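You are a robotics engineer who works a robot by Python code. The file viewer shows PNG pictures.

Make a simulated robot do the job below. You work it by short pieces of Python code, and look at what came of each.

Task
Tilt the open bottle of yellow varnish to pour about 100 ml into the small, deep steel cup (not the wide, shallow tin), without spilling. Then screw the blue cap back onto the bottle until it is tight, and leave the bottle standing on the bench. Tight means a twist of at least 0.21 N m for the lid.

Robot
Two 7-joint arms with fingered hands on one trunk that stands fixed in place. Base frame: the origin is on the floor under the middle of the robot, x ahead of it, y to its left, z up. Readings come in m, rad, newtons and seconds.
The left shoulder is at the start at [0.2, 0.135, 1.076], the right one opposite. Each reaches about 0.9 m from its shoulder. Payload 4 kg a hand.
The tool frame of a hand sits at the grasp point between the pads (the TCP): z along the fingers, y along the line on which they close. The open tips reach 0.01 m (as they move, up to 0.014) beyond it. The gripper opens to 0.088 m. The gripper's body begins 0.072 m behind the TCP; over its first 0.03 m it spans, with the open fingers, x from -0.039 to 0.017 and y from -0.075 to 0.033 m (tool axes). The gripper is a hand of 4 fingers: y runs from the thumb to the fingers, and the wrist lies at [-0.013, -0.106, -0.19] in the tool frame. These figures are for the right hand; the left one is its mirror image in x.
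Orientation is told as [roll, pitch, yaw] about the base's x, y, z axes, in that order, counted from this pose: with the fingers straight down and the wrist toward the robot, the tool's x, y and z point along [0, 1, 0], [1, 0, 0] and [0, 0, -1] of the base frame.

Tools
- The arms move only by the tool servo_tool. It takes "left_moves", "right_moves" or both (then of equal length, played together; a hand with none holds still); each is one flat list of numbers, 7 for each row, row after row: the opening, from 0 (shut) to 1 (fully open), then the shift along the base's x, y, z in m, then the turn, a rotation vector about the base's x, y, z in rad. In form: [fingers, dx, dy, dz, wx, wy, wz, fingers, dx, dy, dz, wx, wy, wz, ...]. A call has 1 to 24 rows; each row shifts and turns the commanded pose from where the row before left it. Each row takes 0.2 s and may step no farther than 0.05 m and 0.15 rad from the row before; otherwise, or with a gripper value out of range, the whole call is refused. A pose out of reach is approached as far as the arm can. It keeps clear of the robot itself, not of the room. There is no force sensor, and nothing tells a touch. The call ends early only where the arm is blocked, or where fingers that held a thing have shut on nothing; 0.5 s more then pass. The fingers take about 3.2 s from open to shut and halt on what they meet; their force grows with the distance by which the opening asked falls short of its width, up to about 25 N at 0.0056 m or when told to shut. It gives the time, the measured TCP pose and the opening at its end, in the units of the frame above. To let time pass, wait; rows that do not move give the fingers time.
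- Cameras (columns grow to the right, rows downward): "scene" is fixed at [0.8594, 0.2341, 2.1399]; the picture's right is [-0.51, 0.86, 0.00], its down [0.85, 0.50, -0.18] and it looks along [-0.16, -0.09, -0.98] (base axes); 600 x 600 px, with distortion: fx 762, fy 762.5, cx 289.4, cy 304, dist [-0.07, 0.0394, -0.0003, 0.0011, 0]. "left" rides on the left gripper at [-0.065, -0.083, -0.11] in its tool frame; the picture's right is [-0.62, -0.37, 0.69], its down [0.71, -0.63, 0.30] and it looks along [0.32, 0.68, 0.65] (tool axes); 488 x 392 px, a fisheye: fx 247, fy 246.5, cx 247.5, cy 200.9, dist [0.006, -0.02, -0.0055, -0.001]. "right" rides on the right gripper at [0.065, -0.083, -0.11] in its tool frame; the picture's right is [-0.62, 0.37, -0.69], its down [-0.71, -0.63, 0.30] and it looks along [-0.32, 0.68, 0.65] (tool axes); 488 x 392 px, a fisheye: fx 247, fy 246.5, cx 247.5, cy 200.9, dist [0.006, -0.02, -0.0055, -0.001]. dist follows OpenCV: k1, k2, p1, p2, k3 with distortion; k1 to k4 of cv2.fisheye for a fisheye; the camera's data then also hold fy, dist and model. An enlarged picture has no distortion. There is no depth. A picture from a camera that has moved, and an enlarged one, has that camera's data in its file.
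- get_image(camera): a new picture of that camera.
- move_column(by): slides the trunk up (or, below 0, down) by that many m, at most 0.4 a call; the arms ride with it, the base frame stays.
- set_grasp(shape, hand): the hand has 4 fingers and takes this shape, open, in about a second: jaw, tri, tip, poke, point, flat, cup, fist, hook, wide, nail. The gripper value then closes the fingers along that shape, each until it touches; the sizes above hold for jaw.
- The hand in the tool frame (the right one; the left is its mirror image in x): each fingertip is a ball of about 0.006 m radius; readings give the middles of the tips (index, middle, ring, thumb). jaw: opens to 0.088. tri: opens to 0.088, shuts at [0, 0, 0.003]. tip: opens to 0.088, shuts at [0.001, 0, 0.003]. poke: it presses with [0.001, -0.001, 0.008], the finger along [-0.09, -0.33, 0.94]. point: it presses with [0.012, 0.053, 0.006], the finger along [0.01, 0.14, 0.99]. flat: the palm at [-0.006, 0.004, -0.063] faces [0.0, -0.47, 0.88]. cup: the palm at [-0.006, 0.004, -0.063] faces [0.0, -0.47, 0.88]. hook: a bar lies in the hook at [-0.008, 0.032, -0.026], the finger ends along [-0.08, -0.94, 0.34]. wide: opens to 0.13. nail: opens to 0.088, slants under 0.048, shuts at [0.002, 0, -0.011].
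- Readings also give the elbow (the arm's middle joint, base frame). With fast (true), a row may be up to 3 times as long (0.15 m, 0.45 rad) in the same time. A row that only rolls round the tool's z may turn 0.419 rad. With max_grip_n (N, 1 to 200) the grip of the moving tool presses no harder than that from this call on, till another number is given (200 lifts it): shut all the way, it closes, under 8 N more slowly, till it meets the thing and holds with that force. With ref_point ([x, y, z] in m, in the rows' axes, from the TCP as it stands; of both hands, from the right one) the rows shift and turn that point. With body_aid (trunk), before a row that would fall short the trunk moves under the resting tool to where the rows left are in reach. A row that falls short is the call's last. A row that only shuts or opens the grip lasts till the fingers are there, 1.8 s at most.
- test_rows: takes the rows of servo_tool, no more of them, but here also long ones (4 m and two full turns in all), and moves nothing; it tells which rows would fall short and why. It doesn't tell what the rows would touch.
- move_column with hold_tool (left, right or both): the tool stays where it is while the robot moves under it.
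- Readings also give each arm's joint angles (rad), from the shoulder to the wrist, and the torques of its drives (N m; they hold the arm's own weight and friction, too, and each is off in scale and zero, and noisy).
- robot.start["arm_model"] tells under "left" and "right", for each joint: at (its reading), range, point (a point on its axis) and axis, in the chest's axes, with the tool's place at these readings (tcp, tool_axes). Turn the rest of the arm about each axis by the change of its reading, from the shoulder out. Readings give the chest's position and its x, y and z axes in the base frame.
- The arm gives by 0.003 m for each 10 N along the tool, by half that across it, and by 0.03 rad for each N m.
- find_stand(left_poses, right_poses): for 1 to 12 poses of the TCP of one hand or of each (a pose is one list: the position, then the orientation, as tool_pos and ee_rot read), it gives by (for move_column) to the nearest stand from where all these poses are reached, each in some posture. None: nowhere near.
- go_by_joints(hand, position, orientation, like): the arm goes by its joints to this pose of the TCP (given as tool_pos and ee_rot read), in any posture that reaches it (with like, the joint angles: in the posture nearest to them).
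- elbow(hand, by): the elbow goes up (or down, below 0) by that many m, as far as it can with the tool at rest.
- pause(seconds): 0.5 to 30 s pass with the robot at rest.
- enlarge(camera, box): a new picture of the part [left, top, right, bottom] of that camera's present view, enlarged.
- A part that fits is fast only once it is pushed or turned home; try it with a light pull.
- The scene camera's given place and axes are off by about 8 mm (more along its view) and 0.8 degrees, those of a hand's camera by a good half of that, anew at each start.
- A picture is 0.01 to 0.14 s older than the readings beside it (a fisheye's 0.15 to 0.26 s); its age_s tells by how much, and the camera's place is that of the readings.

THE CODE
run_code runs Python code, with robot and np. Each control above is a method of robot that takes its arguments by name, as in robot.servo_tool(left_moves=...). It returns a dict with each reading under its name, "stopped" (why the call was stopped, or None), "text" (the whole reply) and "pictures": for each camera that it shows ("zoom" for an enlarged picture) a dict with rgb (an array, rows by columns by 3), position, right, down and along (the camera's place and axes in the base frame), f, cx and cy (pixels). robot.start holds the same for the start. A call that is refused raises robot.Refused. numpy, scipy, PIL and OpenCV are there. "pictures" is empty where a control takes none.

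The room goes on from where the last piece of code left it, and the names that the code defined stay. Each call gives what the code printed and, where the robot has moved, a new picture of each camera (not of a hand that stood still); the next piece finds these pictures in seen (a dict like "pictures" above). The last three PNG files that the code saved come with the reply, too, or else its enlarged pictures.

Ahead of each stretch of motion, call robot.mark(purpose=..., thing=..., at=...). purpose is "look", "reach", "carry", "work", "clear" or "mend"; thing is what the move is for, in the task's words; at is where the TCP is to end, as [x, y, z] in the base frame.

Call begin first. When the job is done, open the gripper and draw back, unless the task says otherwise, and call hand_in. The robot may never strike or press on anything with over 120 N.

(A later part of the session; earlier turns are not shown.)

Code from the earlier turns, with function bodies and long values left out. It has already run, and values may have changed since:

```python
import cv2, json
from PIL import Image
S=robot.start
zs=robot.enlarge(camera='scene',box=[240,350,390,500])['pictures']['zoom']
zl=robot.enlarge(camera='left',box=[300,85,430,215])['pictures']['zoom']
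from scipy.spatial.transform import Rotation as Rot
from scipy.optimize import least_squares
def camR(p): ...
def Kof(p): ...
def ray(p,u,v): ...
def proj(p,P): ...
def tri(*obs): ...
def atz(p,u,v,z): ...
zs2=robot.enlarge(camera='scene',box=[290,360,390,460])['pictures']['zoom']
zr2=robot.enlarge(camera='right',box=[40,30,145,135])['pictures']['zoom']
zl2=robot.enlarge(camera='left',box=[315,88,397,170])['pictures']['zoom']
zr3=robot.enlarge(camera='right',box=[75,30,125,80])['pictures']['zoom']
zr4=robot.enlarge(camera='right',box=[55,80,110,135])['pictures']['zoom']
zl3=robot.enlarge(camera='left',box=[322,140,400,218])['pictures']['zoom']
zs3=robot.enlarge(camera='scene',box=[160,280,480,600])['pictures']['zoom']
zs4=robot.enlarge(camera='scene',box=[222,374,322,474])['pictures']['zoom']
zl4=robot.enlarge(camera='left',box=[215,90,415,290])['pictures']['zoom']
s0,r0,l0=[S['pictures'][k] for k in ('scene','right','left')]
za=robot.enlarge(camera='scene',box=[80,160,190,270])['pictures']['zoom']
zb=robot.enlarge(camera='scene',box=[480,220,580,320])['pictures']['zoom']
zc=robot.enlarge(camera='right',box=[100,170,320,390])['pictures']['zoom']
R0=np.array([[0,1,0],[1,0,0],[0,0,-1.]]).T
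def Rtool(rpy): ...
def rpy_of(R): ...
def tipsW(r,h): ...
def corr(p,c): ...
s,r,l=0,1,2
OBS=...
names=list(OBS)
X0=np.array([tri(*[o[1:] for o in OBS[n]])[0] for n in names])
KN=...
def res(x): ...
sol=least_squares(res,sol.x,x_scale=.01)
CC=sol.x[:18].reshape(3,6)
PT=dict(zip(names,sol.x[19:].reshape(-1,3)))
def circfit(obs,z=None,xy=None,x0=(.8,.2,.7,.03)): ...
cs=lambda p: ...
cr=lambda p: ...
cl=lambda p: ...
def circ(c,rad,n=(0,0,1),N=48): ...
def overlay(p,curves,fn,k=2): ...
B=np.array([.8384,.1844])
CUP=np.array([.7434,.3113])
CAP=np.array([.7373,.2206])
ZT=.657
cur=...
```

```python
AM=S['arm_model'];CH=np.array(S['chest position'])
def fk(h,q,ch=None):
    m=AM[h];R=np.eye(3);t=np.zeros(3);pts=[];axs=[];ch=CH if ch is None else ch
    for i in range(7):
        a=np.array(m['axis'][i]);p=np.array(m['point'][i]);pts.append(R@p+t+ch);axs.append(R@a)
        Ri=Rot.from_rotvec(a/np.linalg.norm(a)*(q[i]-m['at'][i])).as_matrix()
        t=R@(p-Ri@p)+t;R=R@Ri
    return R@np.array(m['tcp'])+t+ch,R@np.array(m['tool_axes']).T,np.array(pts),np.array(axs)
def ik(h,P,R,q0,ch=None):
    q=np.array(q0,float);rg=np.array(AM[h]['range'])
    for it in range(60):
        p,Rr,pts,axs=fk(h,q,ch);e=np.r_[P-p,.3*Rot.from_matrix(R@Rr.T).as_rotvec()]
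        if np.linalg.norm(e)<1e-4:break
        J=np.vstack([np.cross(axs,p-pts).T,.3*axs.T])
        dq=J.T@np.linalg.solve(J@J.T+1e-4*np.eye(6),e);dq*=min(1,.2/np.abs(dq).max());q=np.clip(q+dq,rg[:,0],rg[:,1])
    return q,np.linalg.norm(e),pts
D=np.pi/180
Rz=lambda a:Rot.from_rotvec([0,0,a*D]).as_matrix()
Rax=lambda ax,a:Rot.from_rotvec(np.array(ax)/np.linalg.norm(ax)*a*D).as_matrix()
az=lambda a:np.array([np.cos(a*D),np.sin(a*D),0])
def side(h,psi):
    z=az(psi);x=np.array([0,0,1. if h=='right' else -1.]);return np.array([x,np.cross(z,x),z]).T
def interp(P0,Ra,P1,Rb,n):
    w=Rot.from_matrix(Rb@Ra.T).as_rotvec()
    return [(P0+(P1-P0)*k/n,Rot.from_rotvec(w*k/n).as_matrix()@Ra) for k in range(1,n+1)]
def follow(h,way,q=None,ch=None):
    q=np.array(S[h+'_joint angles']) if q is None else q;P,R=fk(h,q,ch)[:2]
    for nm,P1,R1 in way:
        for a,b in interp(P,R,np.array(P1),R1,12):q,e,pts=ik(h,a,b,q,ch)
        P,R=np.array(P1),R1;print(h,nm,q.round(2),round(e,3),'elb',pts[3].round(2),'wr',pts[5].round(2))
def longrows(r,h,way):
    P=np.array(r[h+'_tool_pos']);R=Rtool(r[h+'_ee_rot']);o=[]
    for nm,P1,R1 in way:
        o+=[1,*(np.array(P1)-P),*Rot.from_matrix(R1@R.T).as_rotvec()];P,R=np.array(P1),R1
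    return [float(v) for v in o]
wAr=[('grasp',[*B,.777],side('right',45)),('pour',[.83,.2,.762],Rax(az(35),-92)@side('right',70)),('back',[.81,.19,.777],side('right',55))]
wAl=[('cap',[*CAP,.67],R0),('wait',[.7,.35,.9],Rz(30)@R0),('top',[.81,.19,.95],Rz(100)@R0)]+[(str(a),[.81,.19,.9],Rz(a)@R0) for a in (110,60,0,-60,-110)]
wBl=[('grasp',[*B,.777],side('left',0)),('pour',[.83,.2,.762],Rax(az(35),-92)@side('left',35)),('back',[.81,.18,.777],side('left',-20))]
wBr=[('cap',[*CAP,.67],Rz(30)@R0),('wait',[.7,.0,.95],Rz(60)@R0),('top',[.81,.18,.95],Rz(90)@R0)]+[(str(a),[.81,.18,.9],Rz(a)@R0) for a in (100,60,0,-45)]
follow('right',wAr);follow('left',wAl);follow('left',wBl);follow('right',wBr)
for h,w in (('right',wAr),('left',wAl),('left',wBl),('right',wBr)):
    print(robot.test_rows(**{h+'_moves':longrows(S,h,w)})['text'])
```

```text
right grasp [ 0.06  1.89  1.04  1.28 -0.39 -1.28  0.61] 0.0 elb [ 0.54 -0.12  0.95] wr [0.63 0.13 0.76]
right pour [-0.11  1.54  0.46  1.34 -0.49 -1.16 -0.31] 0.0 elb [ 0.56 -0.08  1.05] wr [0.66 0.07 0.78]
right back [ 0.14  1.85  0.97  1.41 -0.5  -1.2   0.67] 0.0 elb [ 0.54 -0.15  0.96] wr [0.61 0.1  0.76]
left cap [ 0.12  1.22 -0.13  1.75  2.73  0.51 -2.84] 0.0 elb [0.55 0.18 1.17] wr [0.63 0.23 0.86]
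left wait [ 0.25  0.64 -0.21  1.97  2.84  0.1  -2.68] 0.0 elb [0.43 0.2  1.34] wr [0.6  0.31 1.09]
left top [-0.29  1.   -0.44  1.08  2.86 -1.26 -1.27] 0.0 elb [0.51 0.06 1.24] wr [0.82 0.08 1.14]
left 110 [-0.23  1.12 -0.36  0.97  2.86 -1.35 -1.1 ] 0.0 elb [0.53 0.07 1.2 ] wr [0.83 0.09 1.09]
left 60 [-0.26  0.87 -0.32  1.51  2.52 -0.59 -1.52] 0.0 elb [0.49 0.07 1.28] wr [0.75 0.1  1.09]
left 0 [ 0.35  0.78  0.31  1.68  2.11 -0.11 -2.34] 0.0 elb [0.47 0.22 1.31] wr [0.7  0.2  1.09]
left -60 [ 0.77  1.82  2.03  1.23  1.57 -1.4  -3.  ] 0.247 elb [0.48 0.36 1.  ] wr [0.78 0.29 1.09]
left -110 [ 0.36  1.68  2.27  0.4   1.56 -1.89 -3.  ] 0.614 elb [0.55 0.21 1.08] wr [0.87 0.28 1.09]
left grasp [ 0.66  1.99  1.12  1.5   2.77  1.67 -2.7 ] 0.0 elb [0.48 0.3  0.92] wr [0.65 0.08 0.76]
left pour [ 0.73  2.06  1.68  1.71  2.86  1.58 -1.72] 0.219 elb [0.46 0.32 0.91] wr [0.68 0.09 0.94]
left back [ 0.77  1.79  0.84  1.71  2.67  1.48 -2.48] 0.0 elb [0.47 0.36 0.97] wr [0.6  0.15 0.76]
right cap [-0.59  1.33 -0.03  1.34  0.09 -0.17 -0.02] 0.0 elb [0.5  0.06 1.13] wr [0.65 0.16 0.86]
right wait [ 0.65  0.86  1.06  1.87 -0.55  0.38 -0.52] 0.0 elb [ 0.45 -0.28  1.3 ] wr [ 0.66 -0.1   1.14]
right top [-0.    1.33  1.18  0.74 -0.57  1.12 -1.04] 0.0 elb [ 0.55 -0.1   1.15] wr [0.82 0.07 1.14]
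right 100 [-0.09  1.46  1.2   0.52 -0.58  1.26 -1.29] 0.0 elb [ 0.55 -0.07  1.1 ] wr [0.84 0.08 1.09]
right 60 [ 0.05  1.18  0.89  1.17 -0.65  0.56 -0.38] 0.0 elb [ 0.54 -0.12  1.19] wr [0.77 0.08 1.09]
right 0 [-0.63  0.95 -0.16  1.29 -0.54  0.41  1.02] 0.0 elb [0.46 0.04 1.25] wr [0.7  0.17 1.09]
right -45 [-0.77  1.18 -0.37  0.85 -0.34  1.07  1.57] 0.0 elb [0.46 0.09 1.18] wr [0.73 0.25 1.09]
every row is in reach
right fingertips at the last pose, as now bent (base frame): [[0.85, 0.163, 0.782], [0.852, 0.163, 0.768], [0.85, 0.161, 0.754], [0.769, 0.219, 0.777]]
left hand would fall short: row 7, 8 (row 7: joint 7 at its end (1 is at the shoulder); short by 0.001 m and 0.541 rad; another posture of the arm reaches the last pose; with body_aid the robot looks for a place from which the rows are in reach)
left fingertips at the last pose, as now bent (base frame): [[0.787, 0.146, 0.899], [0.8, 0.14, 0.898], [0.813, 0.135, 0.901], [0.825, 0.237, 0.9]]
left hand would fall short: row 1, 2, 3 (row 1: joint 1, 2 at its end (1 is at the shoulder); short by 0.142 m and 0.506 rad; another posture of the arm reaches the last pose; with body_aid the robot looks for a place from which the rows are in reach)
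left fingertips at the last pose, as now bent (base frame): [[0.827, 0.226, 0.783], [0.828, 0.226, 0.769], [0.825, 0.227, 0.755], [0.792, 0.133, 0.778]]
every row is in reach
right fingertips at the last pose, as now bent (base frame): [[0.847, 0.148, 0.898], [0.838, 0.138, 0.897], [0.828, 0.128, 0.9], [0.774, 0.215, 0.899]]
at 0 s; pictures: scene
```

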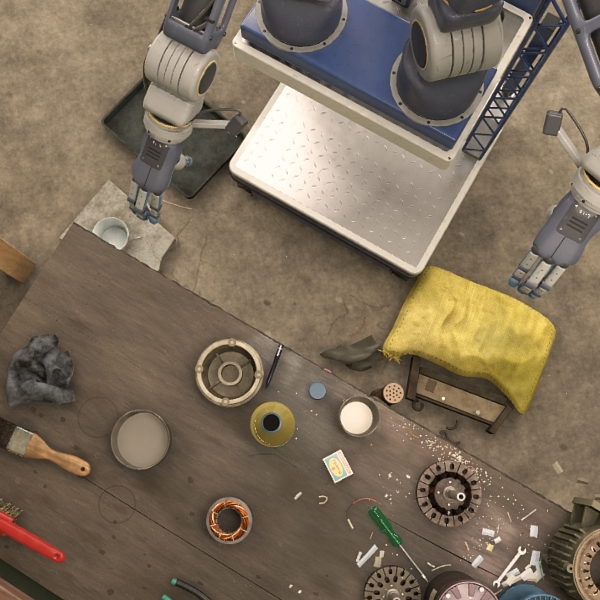

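```python
for dz in (0,-.12,-.18):
    ch=CH+[0,0,dz];print('---',dz)
    wAr=[('grasp',[*B,.775],side('right',50)),('pour',[.84,.21,.762],Rax(az(40),-92)@side('right',70)),('back',[.81,.19,.775],side('right',55))]
    wAl=[('cap',[*CAP,.67],R0),('wait',[.70,.45,.82],Rz(-10)@R0),('up',[.74,.36,.95],Rz(20)@R0),('top',[.80,.19,.95],Rz(100)@R0)]+[(str(a),[.80,.19,.9],Rz(a)@R0) for a in (110,60,0,-60,-100,-120)]
    follow('right',wAr,ch=ch);follow('left',wAl,ch=ch)
t_=robot.test_rows(left_moves=[1,0,0,-.01,0,0,0]);print({k:v for k,v in t_.items() if k!='pictures'})
```

```text
--- 0
right grasp [ 0.15  1.96  1.15  1.29 -0.55 -1.14  0.55] 0.0 elb [ 0.53 -0.15  0.92] wr [0.64 0.11 0.76]
right pour [-0.03  1.67  0.62  1.19 -0.78 -1.08 -0.3 ] 0.0 elb [ 0.55 -0.11  1.01] wr [0.68 0.06 0.77]
right back [ 0.2   1.95  1.1   1.4  -0.6  -1.13  0.56] 0.0 elb [ 0.53 -0.17  0.93] wr [0.61 0.1  0.76]
left cap [ 0.12  1.22 -0.13  1.75  2.73  0.51 -2.84] 0.0 elb [0.55 0.18 1.17] wr [0.63 0.23 0.86]
left wait [ 0.75  0.96  0.05  1.58  1.23  0.48 -1.99] 0.0 elb [0.43 0.35 1.25] wr [0.6  0.48 1.01]
left up [ 0.21  0.63 -0.31  1.79  1.16  0.23 -1.13] 0.0 elb [0.43 0.19 1.35] wr [0.64 0.34 1.14]
left top [-0.62  1.41 -1.5   1.15  0.77  1.37  1.29] 0.0 elb [ 0.51 -0.04  1.13] wr [0.81 0.08 1.14]
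left 110 [-0.56  1.49 -1.47  1.04  0.81  1.46  1.5 ] 0.0 elb [ 0.52 -0.03  1.1 ] wr [0.82 0.09 1.09]
left 60 [-0.74  1.28 -1.27  1.55  0.96  0.69  0.5 ] 0.0 elb [ 0.48 -0.07  1.17] wr [0.74 0.1  1.09]
left 0 [ 0.16  0.74  0.03  1.73  1.09  0.08 -1.21] 0.0 elb [0.47 0.18 1.32] wr [0.69 0.2  1.09]
left -60 [ 0.39  0.93  0.21  1.34  0.64  0.82 -1.76] 0.0 elb [0.49 0.25 1.26] wr [0.76 0.29 1.09]
left -100 [ 0.34  1.16  0.24  0.84  0.37  1.42 -2.06] 0.0 elb [0.53 0.24 1.19] wr [0.83 0.29 1.09]
left -120 [ 0.26  1.34  0.25  0.46  0.25  1.77 -2.25] 0.0 elb [0.55 0.22 1.12] wr [0.86 0.28 1.09]
--- -0.12
right grasp [ 0.23  1.76  1.22  1.57 -0.33 -1.2   0.37] 0.0 elb [ 0.55 -0.18  0.88] wr [0.64 0.11 0.76]
right pour [ 0.04  1.38  0.67  1.47 -0.64 -1.05 -0.37] 0.0 elb [ 0.56 -0.13  1.  ] wr [0.68 0.06 0.77]
right back [ 0.27  1.74  1.19  1.67 -0.37 -1.18  0.38] 0.0 elb [ 0.55 -0.2   0.88] wr [0.61 0.1  0.76]
left cap [ 0.11  0.91 -0.14  1.91  2.55  0.38 -2.68] 0.0 elb [0.5  0.17 1.15] wr [0.63 0.23 0.86]
left wait [ 0.7   0.73 -0.03  1.58  0.98  0.62 -1.65] 0.0 elb [0.4  0.31 1.2 ] wr [0.6  0.48 1.01]
left up [ 0.05  0.48 -0.52  1.66  0.66  0.49 -0.6 ] 0.0 elb [0.39 0.16 1.26] wr [0.64 0.34 1.14]
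left top [-0.55  1.14 -1.37  0.97  0.48  1.5   1.34] 0.0 elb [ 0.5  -0.01  1.1 ] wr [0.81 0.08 1.14]
left 110 [-0.51  1.24 -1.35  0.93  0.53  1.57  1.52] 0.0 elb [ 0.52 -0.    1.07] wr [0.82 0.09 1.09]
left 60 [-0.71  0.97 -1.2   1.47  0.51  0.78  0.7 ] 0.0 elb [ 0.45 -0.04  1.15] wr [0.74 0.1  1.09]
left 0 [-0.04  0.55 -0.25  1.65  0.61  0.37 -0.64] 0.0 elb [0.42 0.13 1.24] wr [0.69 0.2  1.09]
left -60 [ 0.4   0.77  0.23  1.25  0.55  1.02 -1.56] 0.0 elb [0.46 0.23 1.19] wr [0.76 0.29 1.09]
left -100 [ 0.34  1.05  0.3   0.7   0.34  1.64 -1.92] 0.0 elb [0.51 0.24 1.1 ] wr [0.83 0.29 1.09]
left -120 [ 0.23  1.31  0.34  0.14  0.22  2.01 -2.1 ] 0.011 elb [0.54 0.21 1.05] wr [0.85 0.27 1.09]
--- -0.18
right grasp [ 0.25  1.65  1.28  1.65 -0.22 -1.22  0.3 ] 0.0 elb [ 0.56 -0.19  0.85] wr [0.64 0.11 0.76]
right pour [ 0.08  1.26  0.72  1.56 -0.58 -0.99 -0.4 ] 0.0 elb [ 0.55 -0.14  0.98] wr [0.68 0.06 0.77]
right back [ 0.29  1.64  1.26  1.75 -0.25 -1.19  0.32] 0.0 elb [ 0.55 -0.21  0.86] wr [0.61 0.1  0.76]
left cap [ 0.13  0.76 -0.12  1.95  2.35  0.28 -2.5 ] 0.0 elb [0.47 0.17 1.13] wr [0.63 0.23 0.86]
left wait [ 0.64  0.64 -0.12  1.54  0.91  0.74 -1.52] 0.0 elb [0.39 0.28 1.16] wr [0.6  0.48 1.01]
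left up [ 0.03  0.43 -0.55  1.54  0.51  0.63 -0.45] 0.0 elb [0.38 0.16 1.21] wr [0.64 0.34 1.14]
left top [-0.46  1.03 -1.23  0.79  0.31  1.63  1.39] 0.0 elb [0.5  0.02 1.07] wr [0.81 0.08 1.14]
left 110 [-0.44  1.12 -1.22  0.79  0.36  1.68  1.56] 0.0 elb [0.51 0.02 1.04] wr [0.82 0.09 1.09]
left 60 [-0.66  0.83 -1.1   1.38  0.27  0.87  0.81] 0.0 elb [ 0.44 -0.01  1.13] wr [0.74 0.1  1.09]
left 0 [-0.07  0.49 -0.29  1.56  0.47  0.51 -0.49] 0.0 elb [0.4  0.13 1.2 ] wr [0.69 0.2  1.09]
left -60 [ 0.36  0.71  0.17  1.15  0.56  1.15 -1.49] 0.0 elb [0.45 0.22 1.14] wr [0.76 0.29 1.09]
left -100 [ 0.3   1.07  0.26  0.46  0.39  1.83 -1.83] 0.0 elb [0.52 0.22 1.04] wr [0.83 0.29 1.09]
left -120 [ 0.23  1.24  0.43  0.11  0.16  2.01 -2.04] 0.04 elb [0.53 0.21 1.01] wr [0.84 0.27 1.09]
{'stopped': None, 'text': 'every row is in reach\nleft fingertips at the last pose, as now bent (base frame): [[0.539, 0.368, 1.195], [0.54, 0.382, 1.194], [0.54, 0.396, 1.197], [0.44, 0.373, 1.196]]', 'every row is in reach': '', 'left fingertips at the last pose, as now bent (base frame)': [[0.539, 0.368, 1.195], [0.54, 0.382, 1.194], [0.54, 0.396, 1.197], [0.44, 0.373, 1.196]]}
at 0 s; pictures: scene
```

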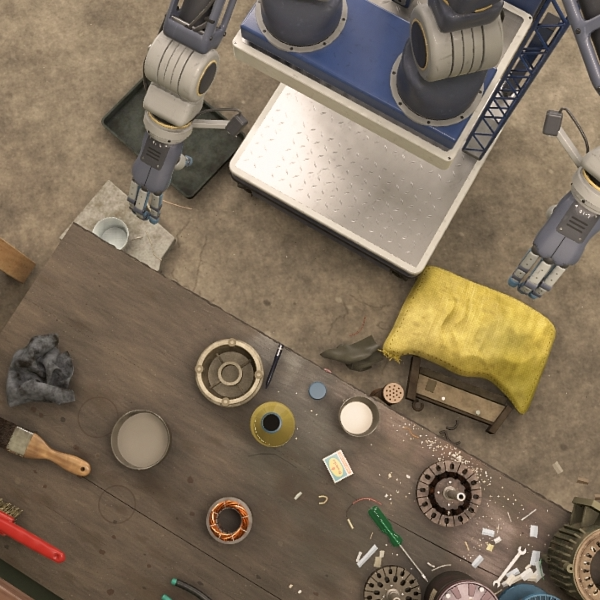

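```python
from scipy.interpolate import CubicSpline,PchipInterpolator
from scipy.spatial.transform import RotationSpline,Slerp
def show(r,hs=('left','right')):
    print('t',r['t'],'stopped',r['stopped'],'chest',r.get('chest position'))
    for h in hs:
        print(h,r[h+'_tool_pos'],r[h+'_ee_rot'],'open',r[h+'_opening'],r[h+'_shape'],'\n  tips',r[h+'_fingertips'],'\n  q',r[h+'_joint angles'],'tau',r[h+'_joint torques'],'elb',r[h+'_elbow'])
def pose(r,h):return np.array(r[h+'_tool_pos']),Rtool(r[h+'_ee_rot'])
def ease(n,a=.25):
    t=(np.arange(n)+.5)/n;v=np.minimum(1,np.minimum(t,1-t)/a);return np.cumsum(v)/v.sum()
def bez(ps,t):
    ps=[np.array(p,float) for p in ps]
    while len(ps)>1:ps=[a+(b-a)*t for a,b in zip(ps,ps[1:])]
    return ps[0]
def path(start,ps,R1,g0,g1,n,a=.25):
    P0,Ra=start;w=Rot.from_matrix(R1@Ra.T).as_rotvec()
    return [(g0+(g1-g0)*t,bez([P0]+list(ps),t),Rot.from_rotvec(w*t).as_matrix()@Ra) for t in ease(n,a)]
def rows(start,pl):
    P,R=start;o=[]
    for g,P1,R1 in pl:
        o+=[g,*(P1-P),*Rot.from_matrix(R1@R.T).as_rotvec()];P,R=P1,R1
    return [float(v) for v in o]
def mx(o):
    a=np.array(o).reshape(-1,7);return len(a),np.linalg.norm(a[:,1:4],axis=1).max().round(4),np.linalg.norm(a[:,4:],axis=1).max().round(4)
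LOG=[S]
robot.mark(purpose='reach',thing='blue cap',at=[.737,.219,.668])
r=robot.move_column(by=-.13);LOG.append(r)
r=robot.set_grasp(shape='tri',hand='left');r=robot.set_grasp(shape='wide',hand='right');LOG.append(r);show(r)
pl=path(pose(r,'left'),[[.68,.27,.93],[.730,.220,.735]],R0,.62,.62,18)
pr=path(pose(r,'right'),[[.67,-.07,.9],[.72,-.005,.85]],side('right',50),.9,.9,18)
ml,mr=rows(pose(r,'left'),pl),rows(pose(r,'right'),pr);print(mx(ml),mx(mr))
print(robot.test_rows(left_moves=ml,right_moves=mr)['text'])
```

```text
t 4.0 stopped None chest [0.2013, 0.0002, 0.9454]
left [0.4919, 0.373, 1.0759] [-0.001, 0.002, 0.0] open 0.0862 tri 
  tips [[-0.007, 0.049, 0.0022], [0.0065, 0.0497, 0.0023], [0.0205, -0.0054, -0.046], [-0.0006, -0.0507, 0.0008]] 
  q [0.778, -0.126, -0.14, 1.941, 0.588, 0.988, -1.168] tau [-0.09, -5.78, 0.61, -4.88, 0.6, -0.22, 0.1] elb [0.1919, 0.1326, 1.3086]
right [0.6267, -0.1137, 0.9363] [0.0, 0.001, 0.0] open 0.1279 wide 
  tips [[0.0052, 0.0689, -0.0107], [-0.0092, 0.0685, -0.011], [-0.023, 0.0683, -0.0122], [-0.0019, -0.0702, -0.012]] 
  q [-0.314, 0.045, -0.295, 2.225, -0.007, 0.227, 0.03] tau [-0.24, -7.54, -0.38, -6.3, 0.04, -0.5, 0.03] elb [0.2515, -0.1263, 1.3048]
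(18, np.float64(0.0361), np.float64(0.0002)) (18, np.float64(0.0136), np.float64(0.1246))
every row is in reach
left fingertips at the last pose, as now bent (base frame): [[0.777, 0.213, 0.734], [0.778, 0.227, 0.733], [0.722, 0.241, 0.782], [0.678, 0.22, 0.735]]
right fingertips at the last pose, as now bent (base frame): [[0.766, -0.058, 0.857], [0.767, -0.057, 0.843], [0.765, -0.058, 0.829], [0.659, 0.031, 0.85]]
at 4 s; pictures: scene, right, left
```

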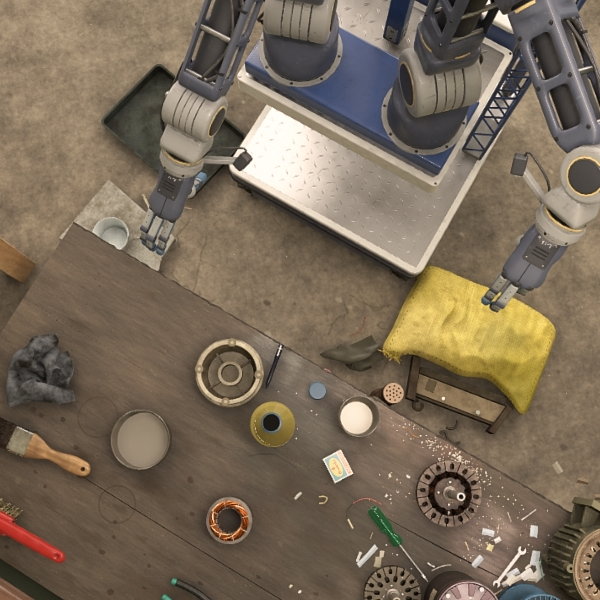

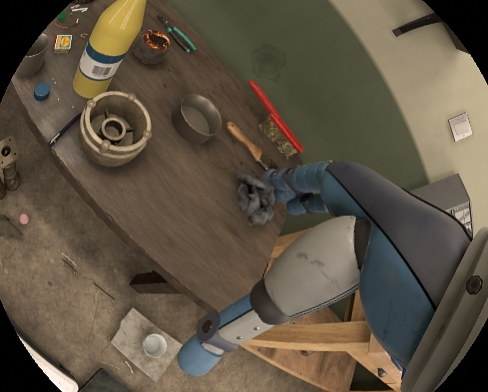

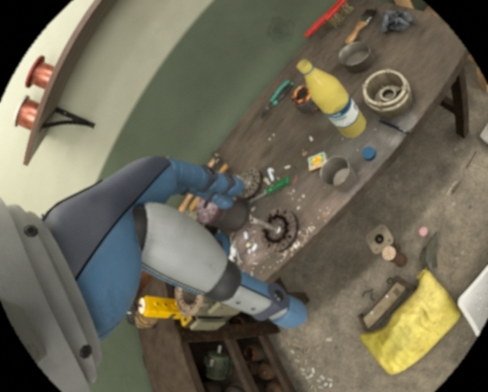

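```python
Z=lambda c,b:robot.enlarge(camera=c,box=[int(v) for v in b])['pictures']['zoom']
v1=dict(seen);v1l=Z('left',[300,120,390,210]);v1r=Z('right',[25,40,125,140])
robot.mark(purpose='reach',thing='blue cap',at=[.737,.220,.668])
r=robot.servo_tool(left_moves=ml,right_moves=mr);LOG.append(r);show(r)
CMD={'left':pl[-1][1:],'right':pr[-1][1:]}
```

```text
t 10.0 stopped None chest [0.2017, 0.0001, 0.9453]
left [0.7266, 0.2196, 0.7367] [-0.001, 0.002, 0.0] open 0.055 tri 
  tips [[-0.0068, 0.0328, 0.0034], [0.0062, 0.0341, 0.0028], [0.0205, -0.0054, -0.046], [0.0006, -0.0332, 0.0022]] 
  q [0.714, 0.805, 0.628, 1.995, 0.833, -0.281, -1.271] tau [-0.07, -16.29, 3.14, -2.45, -0.25, -0.25, 0.12] elb [0.4284, 0.3033, 1.1724]
right [0.7213, -0.0036, 0.8518] [1.567, 0.004, -0.702] open 0.1184 wide 
  tips [[0.0054, 0.0637, -0.0068], [-0.009, 0.0652, -0.0054], [-0.0239, 0.0646, -0.0085], [0.0001, -0.0655, -0.0077]] 
  q [0.864, 1.588, 1.215, 2.334, -0.332, -1.292, 0.25] tau [-0.24, -14.04, 6.46, 1.02, -0.75, -0.14, -0.06] elb [0.4598, -0.3873, 0.9268]
at 10 s; pictures: scene, right, left, 029_zoom.png, 030_zoom.png
```

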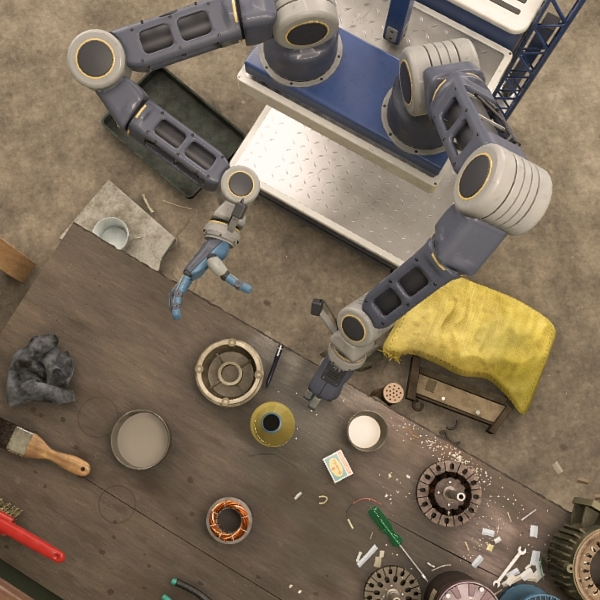

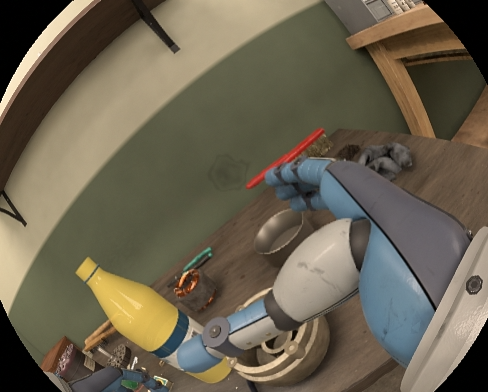

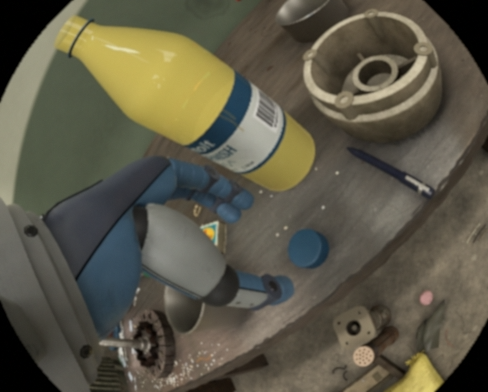

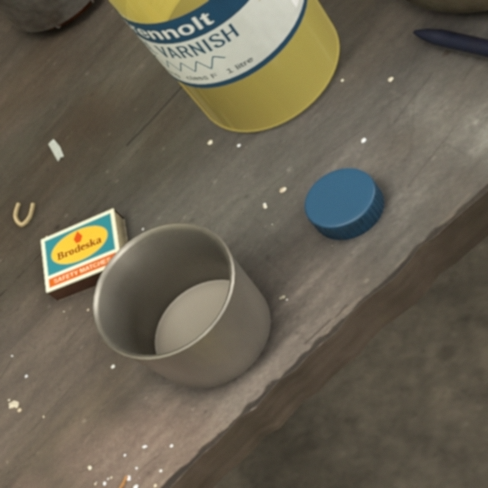

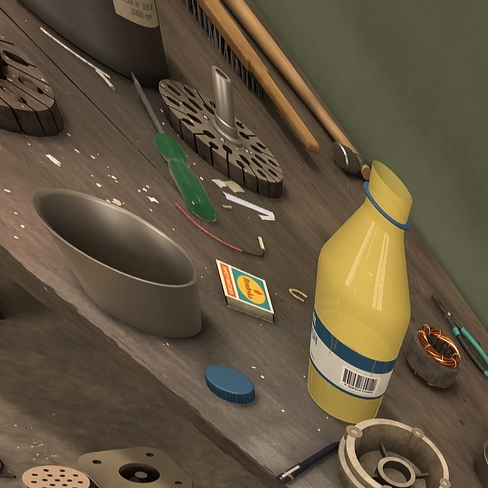

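```python
print(r['text'])
v2=dict(seen);v2s=Z('scene',[250,350,400,500]);v2l=Z('left',[225,165,365,305]);v2r=Z('right',[60,245,200,385])
```

```text
t: 10.0
left_tool_pos: [0.7266, 0.2196, 0.7367]
left_ee_rot: [-0.001, 0.002, 0.0]
left_opening: 0.055
left_shape: tri
left_fingertips: [[-0.0068, 0.0328, 0.0034], [0.0062, 0.0341, 0.0028], [0.0205, -0.0054, -0.046], [0.0006, -0.0332, 0.0022]]
left_joint angles: [0.714, 0.805, 0.628, 1.995, 0.833, -0.281, -1.271]
left_joint torques: [-0.07, -16.29, 3.14, -2.45, -0.25, -0.25, 0.12]
left_elbow: [0.4284, 0.3033, 1.1724]
right_tool_pos: [0.7213, -0.0036, 0.8518]
right_ee_rot: [1.567, 0.004, -0.702]
right_opening: 0.1184
right_shape: wide
right_fingertips: [[0.0054, 0.0637, -0.0068], [-0.009, 0.0652, -0.0054], [-0.0239, 0.0646, -0.0085], [0.0001, -0.0655, -0.0077]]
right_joint angles: [0.864, 1.588, 1.215, 2.334, -0.332, -1.292, 0.25]
right_joint torques: [-0.24, -14.04, 6.46, 1.02, -0.75, -0.14, -0.06]
right_elbow: [0.4598, -0.3873, 0.9268]
left joints allow a turn about the tool's z of: [3.491, -6.109]
right joints allow a turn about the tool's z of: [3.491, -4.538]
trunk travel left (down, up): [-0.401, 0.369]
chest position: [0.2017, 0.0001, 0.9453]
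chest axes: [[1.0, 0.0, -0.0016], [0.0, 1.0, 0.0], [0.0016, 0.0, 1.0]]
at 10 s; pictures: 033_zoom.png, 034_zoom.png, 035_zoom.png
```

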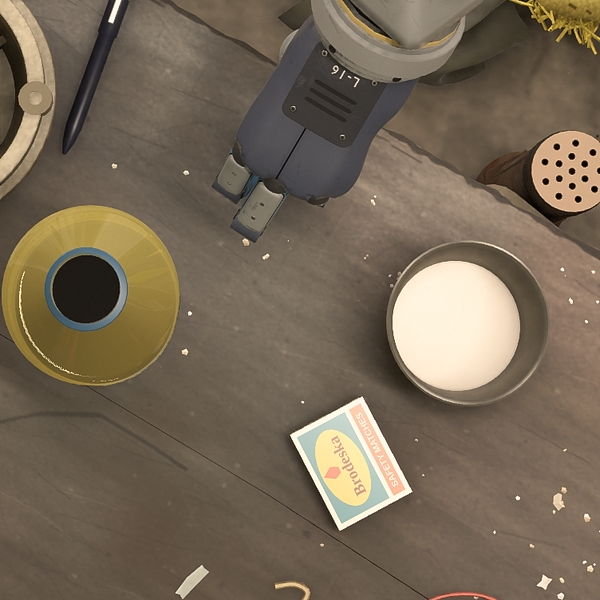

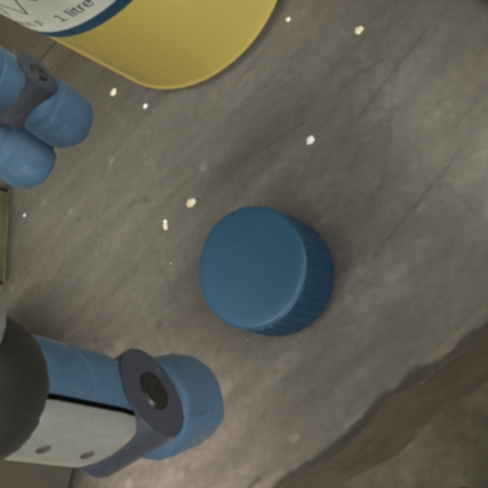

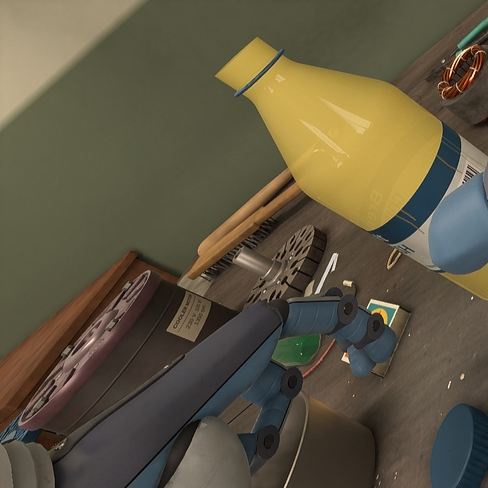

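```python
s_,r_,l_=0,1,2
add={'A':[(l_,v1l,390,79),(l_,v2l,359,30),(r_,v1r,312,423)],'B':[(l_,v1l,364,140),(l_,v2l,310,140),(r_,v1r,283,410)],
'C':[(l_,v1l,283,190),(l_,v2l,190.5,203),(r_,v2r,461,376)],'D':[(l_,v1l,265,205),(l_,v2l,165,225),(r_,v2r,449,384)],
'E':[(l_,v1l,239,146),(l_,v2l,145,106)],'F':[(l_,v1l,209,142),(l_,v2l,113,92)],
'cap':[(l_,v1l,340,197),(r_,v1r,230,381)],'pen':[(l_,v1l,414,32),(l_,v2['left'],347,149)],
'mouth':[(r_,v1r,392,182),(r_,v2r,237,57),(l_,v2['left'],65,33)],
'm1':[(l_,v1l,46,290),(r_,v1r,216,260)],'m4':[(l_,v1l,40,239),(r_,v1r,265,283),(r_,v2r,371,299)],'m3':[(l_,v1l,113,208),(r_,v1r,274,315),(r_,v2r,399,305)],
'b1':[(l_,v2['left'],344,100)],'b4':[(l_,v2['left'],423,48)]}
for k,v in add.items():OBS[k]=OBS[k]+v
for k in('slab1','slab2'):OBS.pop(k)
def key(p):return tuple(np.round(p['position'],3))
def bundle():
    global CC,ZT,PT,VE,names
    names=list(OBS);X0=np.array([tri(*[o[1:] for o in OBS[n]])[0] for n in names])
    ks=sorted({key(p) for n in names for c,p,u,v in OBS[n] if c});nk=len(ks)
    ob=[(i,c,ks.index(key(p)) if c else -1,np.array(p['position']),camR(p),np.linalg.solve(camR(p),ray(p,u,v)[1]),2 if p.get('model') else 1) for i,n in enumerate(names) for c,p,u,v in OBS[n]]
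    def res(x):
        C=x[:18].reshape(3,6);zt=x[18];V=x[19:19+6*nk].reshape(-1,6);X=x[19+6*nk:].reshape(-1,3);e=[]
        cc=np.array([C[c]+(V[k] if c else 0) for i,c,k,*_ in ob]);Rs=np.array([o[4] for o in ob])
        O=np.array([o[3] for o in ob])+np.einsum('nij,nj->ni',Rs,cc[:,:3]);Dd=np.einsum('nij,nj->ni',Rs,Rot.from_rotvec(cc[:,3:]).apply([o[5] for o in ob]))
        e=list((np.cross(X[[o[0] for o in ob]]-O,Dd)/.0004/np.array([o[6] for o in ob])[:,None]).ravel())
        e+=[(X[i,2]-zt-.001)/.0006 for i,n in enumerate(names) if len(n)==1]
        for c,p,u,v,P,sg in KN:
            o,d=ray(corr(p,C[c]),u,v);e+=list(np.cross(P-o,d)/sg)
        e+=list(C[0]/[.005,.005,.01,.008,.008,.008])+list(C[1]/([.003]*3+[.005]*3))+list(C[2]/([.003]*3+[.005]*3))+list((V/([.001]*3+[.002]*3)).ravel())
        return np.array(e)
    sol=least_squares(res,np.r_[np.zeros(18),.657,np.zeros(6*nk),X0.ravel()],x_scale=.01,loss='soft_l1',f_scale=2)
    CC=sol.x[:18].reshape(3,6);ZT=sol.x[18];VE=dict(zip(ks,sol.x[19:19+6*nk].reshape(-1,6)));PT=dict(zip(names,sol.x[19+6*nk:].reshape(-1,3)));print(CC,ZT,sol.cost)
    for k in VE:print(np.array(k),VE[k])
bundle()
cs=lambda p:corr(p,CC[0]);cr=lambda p:corr(p,CC[1]+VE.get(key(p),0));cl=lambda p:corr(p,CC[2]+VE.get(key(p),0))
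for n in ['mouth','cap','b1']:print(n,PT[n])
print('cap',circfit([(cs(zs2),[(112,181),(217,181),(164,129),(164,234)]),(cl(v2l),[(199,270),(255,206),(306,262),(250,329)])],x0=(.74,.22,.67,.017)))
print('cap own',circfit([(corr(v2l,CC[2]),[(199,270),(255,206),(306,262),(250,329)])],z=PT['cap'][2]))
print('cup',circfit([(cs(v2s),[(386,323),(549,323),(467,241),(467,405)])],z=ZT+.061))
r=LOG[-1];tw=tipsW(r,'left')
cur=[circ(PT['cap'],.0165),circ([*PT['cap'][:2],ZT],.0165)]
overlay(cl(v2l),cur+[circ(t,.006,ray(v2l,100,200)[1]) for t in tw],'o1.png');overlay(cr(v2r),cur+[circ(t,.006,ray(v2r,370,350)[1]) for t in tw],'o2.png');overlay(cs(v2s),cur+[circ(t,.006) for t in tw],'o3.png')
```

```text
[[-0.0046 -0.0044  0.0068  0.0024  0.0009  0.0015]
 [ 0.      0.0003  0.0052  0.0042  0.0048  0.0081]
 [-0.0005  0.0017 -0.0006  0.0019 -0.0013  0.0016]] 0.6547786722678276 125.27164008832636
[0.407 0.309 1.316] [-0.0003 -0.0001  0.0006  0.0013  0.0002  0.0005]
[0.408 0.309 1.186] [-0.      0.0002 -0.0003 -0.0011  0.0009 -0.0014]
[ 0.546 -0.049  1.177] [-0.0003 -0.0002 -0.0002 -0.0006  0.0016 -0.0006]
[ 0.546 -0.047  1.047] [0.0004 0.0008 0.0006 0.0019 0.0002 0.0013]
[ 0.588 -0.035  0.918] [-0.0005 -0.0002 -0.0001 -0.0008 -0.0012  0.0004]
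[0.644 0.155 0.847] [ 0.0002  0.0001 -0.0004  0.0001 -0.0014  0.0012]
mouth [0.8395 0.1844 0.9062]
cap [0.7387 0.2211 0.671 ]
b1 [0.7728 0.1125 0.7155]
cap (array([0.7388, 0.2213, 0.671 , 0.0166]), np.float64(0.00030699598950291104))
cap own (array([0.739 , 0.221 , 0.671 , 0.0164]), np.float64(9.967754724348604e-06))
cup (array([0.7607, 0.3379, 0.7158, 0.0375]), np.float64(0.00013764873809860717))
at 10 s; pictures: o1.png, o2.png, o3.png
```

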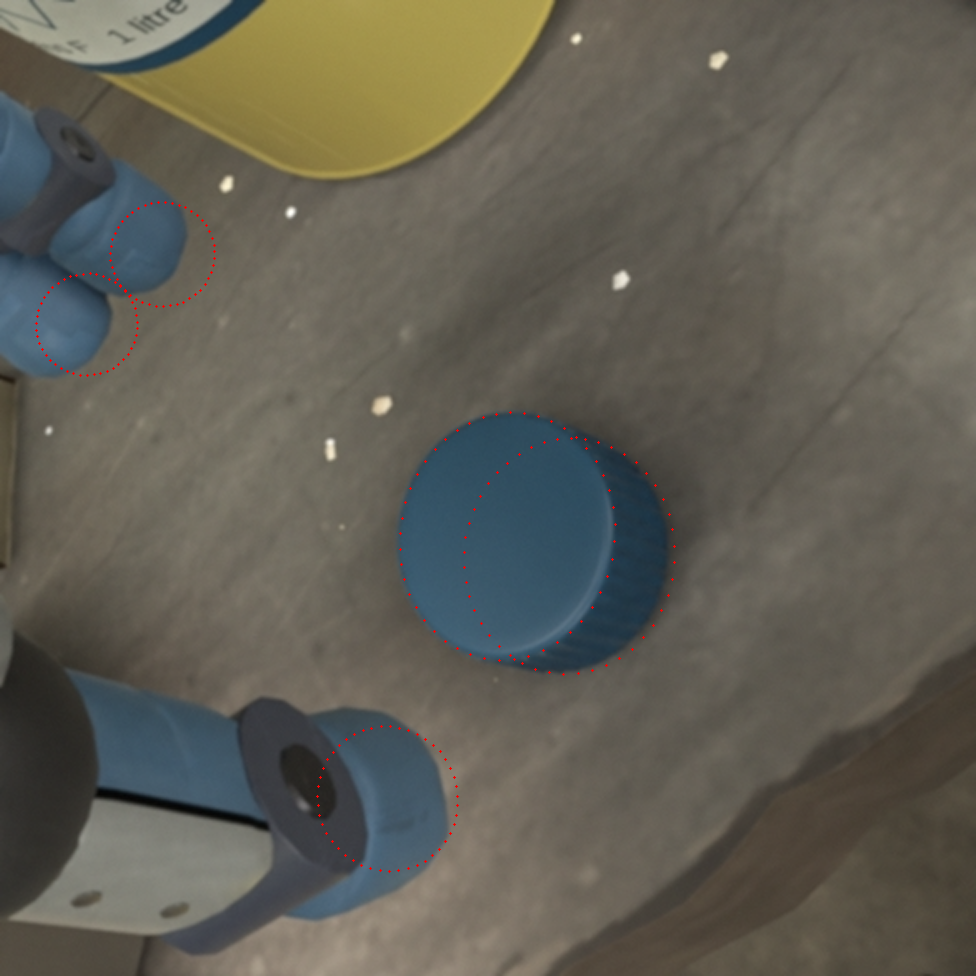

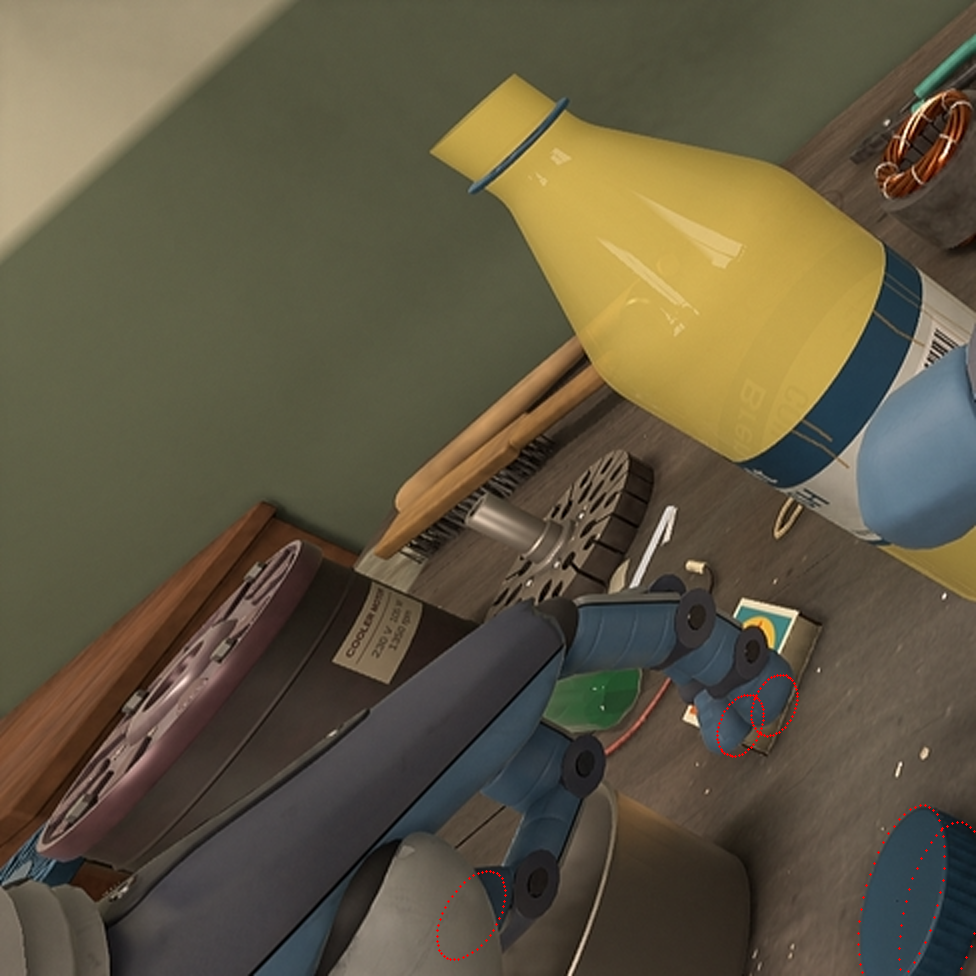

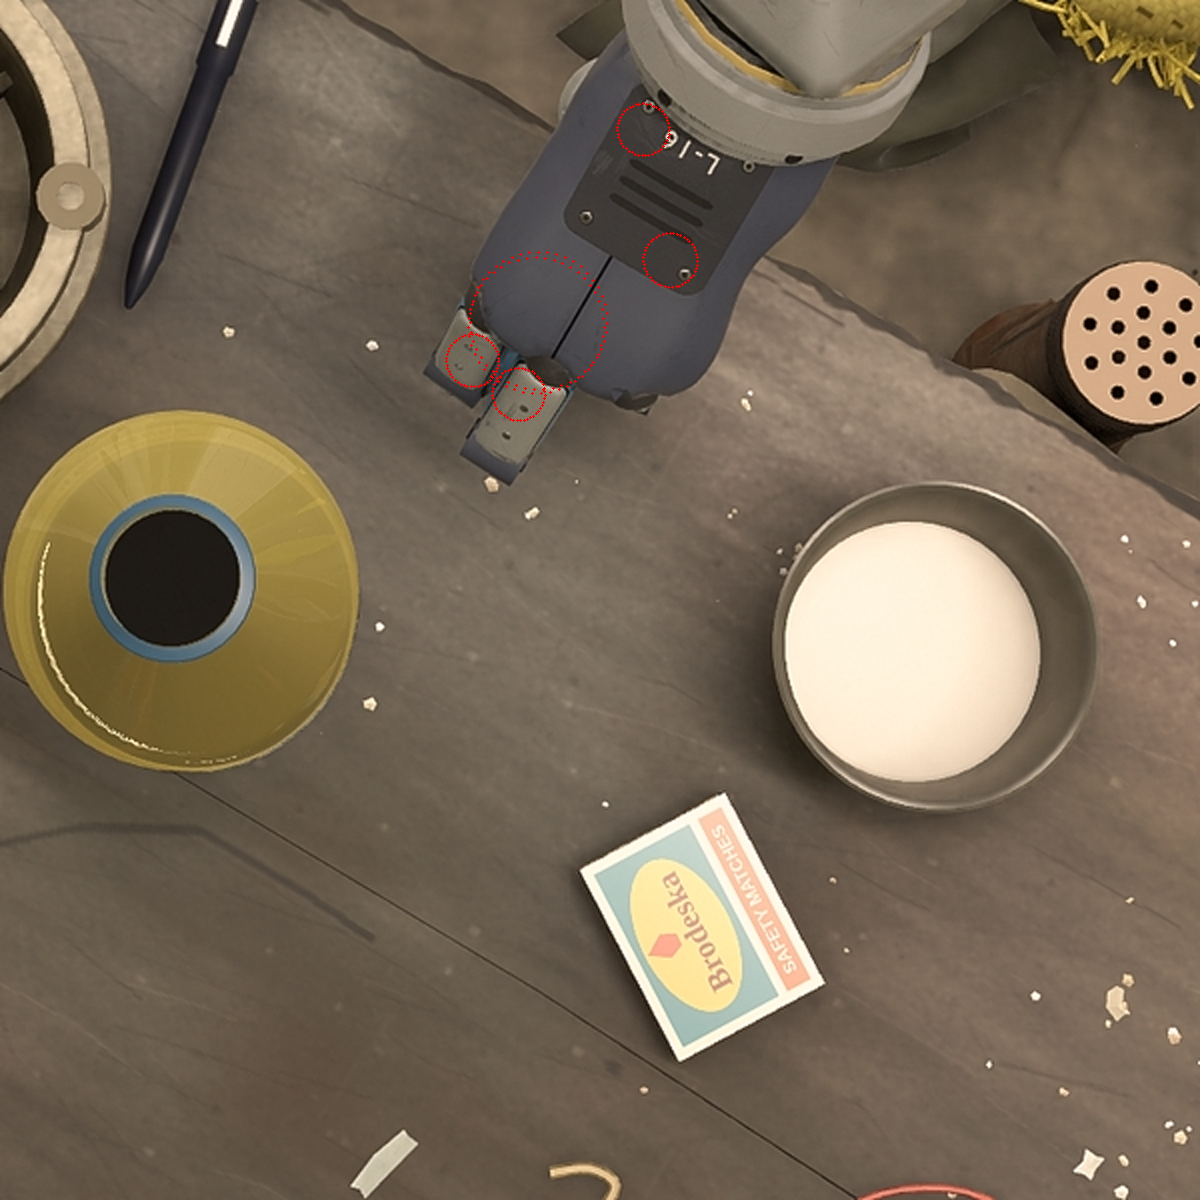

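```python
B=PT['mouth'][:2].copy();CUP=np.array([.7607,.3379])
def go(ml=None,mr=None,**kw):
    a={}
    if ml is not None:a['left_moves']=ml
    if mr is not None:a['right_moves']=mr
    r=robot.servo_tool(**a,**kw);LOG.append(r);return r
r=LOG[-1]
pl=path(pose(r,'left'),[[.739,.2211,.70],[.739,.2211,.6662]],R0,.62,.56,7)
r=go(ml=rows(pose(r,'left'),pl));show(r,['left'])
v3l=Z('left',[195,165,325,295]);tw=tipsW(r,'left')
overlay(cl(v3l),cur+[circ(t,.006,ray(v3l,240,240)[1]) for t in tw],'o1.png')
v3r=Z('right',[130,330,250,392]);overlay(cr(v3r),cur+[circ(t,.006,ray(v3r,240,240)[1]) for t in tw],'o2.png')
```

```text
t 11.9 stopped None chest [0.2015, 0.0005, 0.9451]
left [0.7408, 0.2216, 0.6661] [0.004, -0.004, 0.0] open 0.0499 tri 
  tips [[-0.0069, 0.0309, 0.0043], [0.0071, 0.031, 0.003], [0.0205, -0.0054, -0.046], [0.0006, -0.031, 0.0024]] 
  q [0.724, 1.028, 0.653, 1.916, 0.658, -0.403, -1.218] tau [0.38, -18.41, 3.92, -1.62, -0.38, -0.24, 0.1] elb [0.4578, 0.3355, 1.1057]
at 12 s; pictures: scene, left, o1.png, o2.png
```

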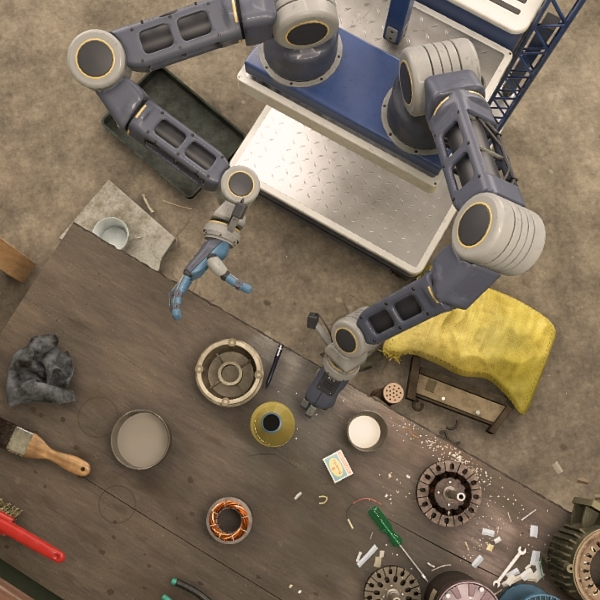

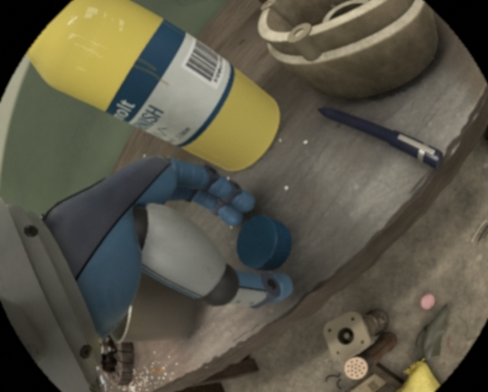

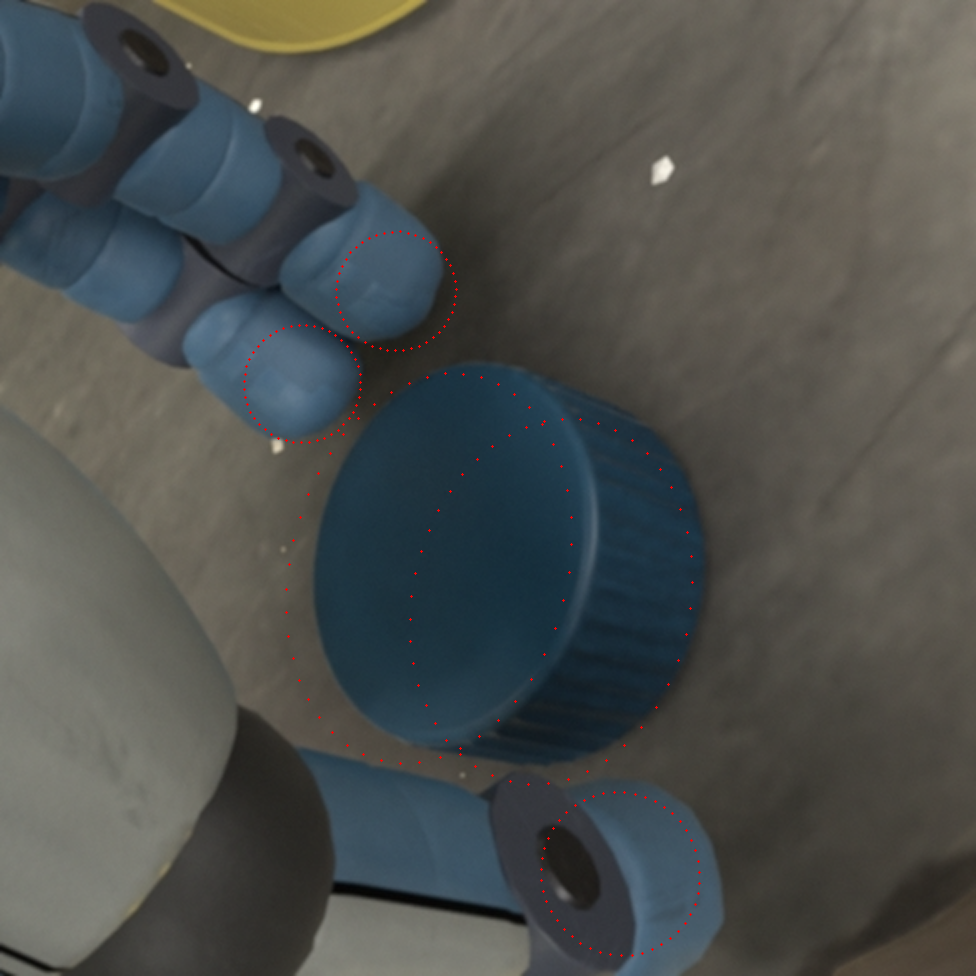

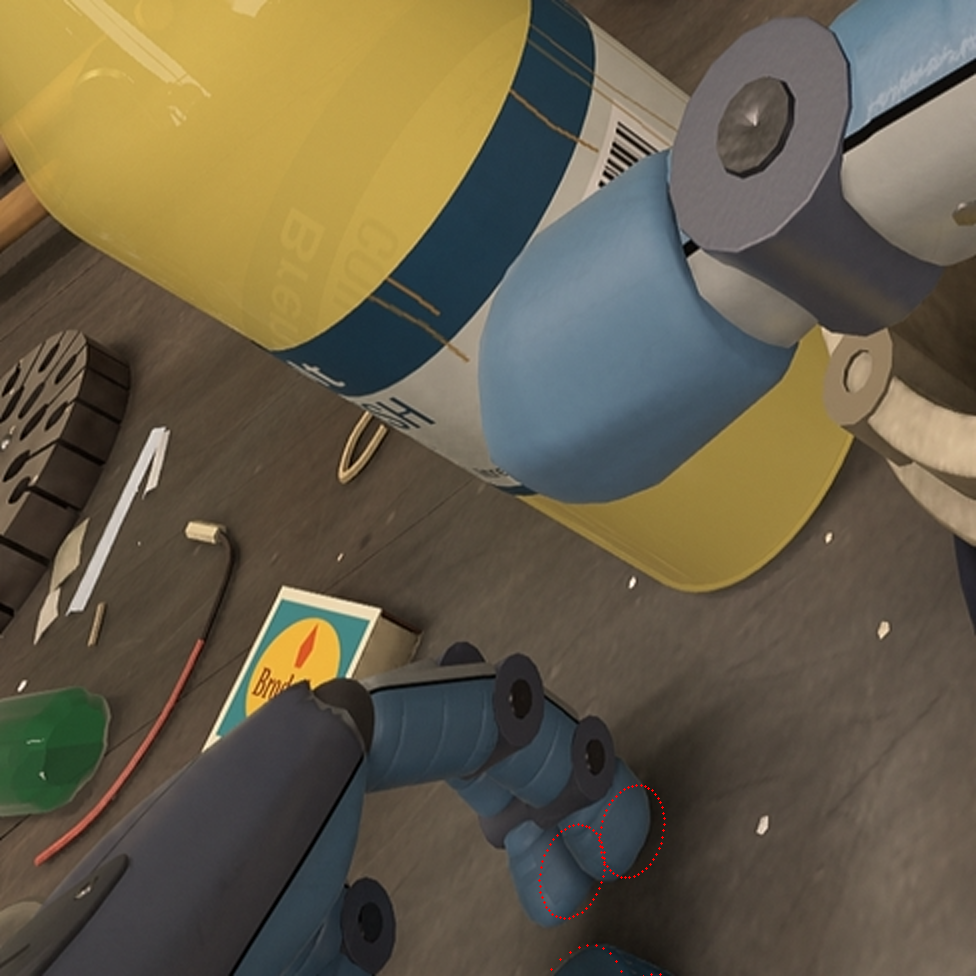

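```python
for n in 'ABCDEF':print(n,proj(cl(v3l),PT[n])*2,proj(cr(v3r),PT[n])*2)
h2=lambda pts:[((u+.5)/2-.5,(v+.5)/2-.5) for u,v in pts]
top=h2([(314,575),(340,460),(400,388),(480,362),(597,520),(570,630),(500,715),(350,690)])
P,R=pose(LOG[-1],'left')
for z in (.665,.667,.669,.671,.673):
    x,e=circfit([(cl(v3l),top)],z=z);print(x,e,R.T@(x[:3]-P))
```

```text
A [[ 787.9958 -163.9342]] [[872.8974 627.5512]]
B [[640.1108 175.5366]] [[754.4099 822.2308]]
C [[321.9706 381.2415]] [[592.1976 852.1877]]
D [[255.4602 447.696 ]] [[549.0506 878.9958]]
E [[234.3632 107.9038]] [[627.6031 579.7223]]
F [[161.9984  78.41  ]] [[607.4809 517.0464]]
[0.7429 0.2213 0.665  0.0168] 0.0003953592606097192 [-0.0003  0.0021  0.0011]
[0.7413 0.2202 0.667  0.0165] 0.00038815727366554864 [-0.0014  0.0005 -0.0009]
[0.7397 0.219  0.669  0.0162] 0.0003809584429906969 [-0.0026 -0.0011 -0.0029]
[0.7381 0.2178 0.671  0.0159] 0.00037375865362651584 [-0.0037 -0.0027 -0.0049]
[0.7365 0.2167 0.673  0.0156] 0.0003665586066601695 [-0.0049 -0.0042 -0.0069]
at 12 s; pictures: none, as the robot has not moved
```

```python
r=go(ml=[.5,-.0005,-.001,-.0027,0,0,0, 0,0,0,0,0,0,0]);show(r,['left'])
v4l=Z('left',[195,165,325,295]);tw=tipsW(r,'left')
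overlay(cl(v4l),[circ(t,.006,ray(v4l,240,240)[1]) for t in tw],'o1.png')
```

```text
t 13.8 stopped None chest [0.2015, 0.0005, 0.9451]
left [0.7401, 0.2201, 0.6614] [0.004, -0.004, 0.0] open 0.0232 tri 
  tips [[-0.008, 0.0178, 0.0036], [0.0081, 0.0177, 0.0024], [0.0212, -0.0062, -0.0508], [0.0003, -0.0186, 0.0018]] 
  q [0.723, 1.035, 0.654, 1.916, 0.654, -0.41, -1.216] tau [-0.03, -17.53, 3.52, -2.01, -0.23, -0.22, 0.09] elb [0.4608, 0.3306, 1.106]
at 14 s; pictures: scene, left, o1.png
```

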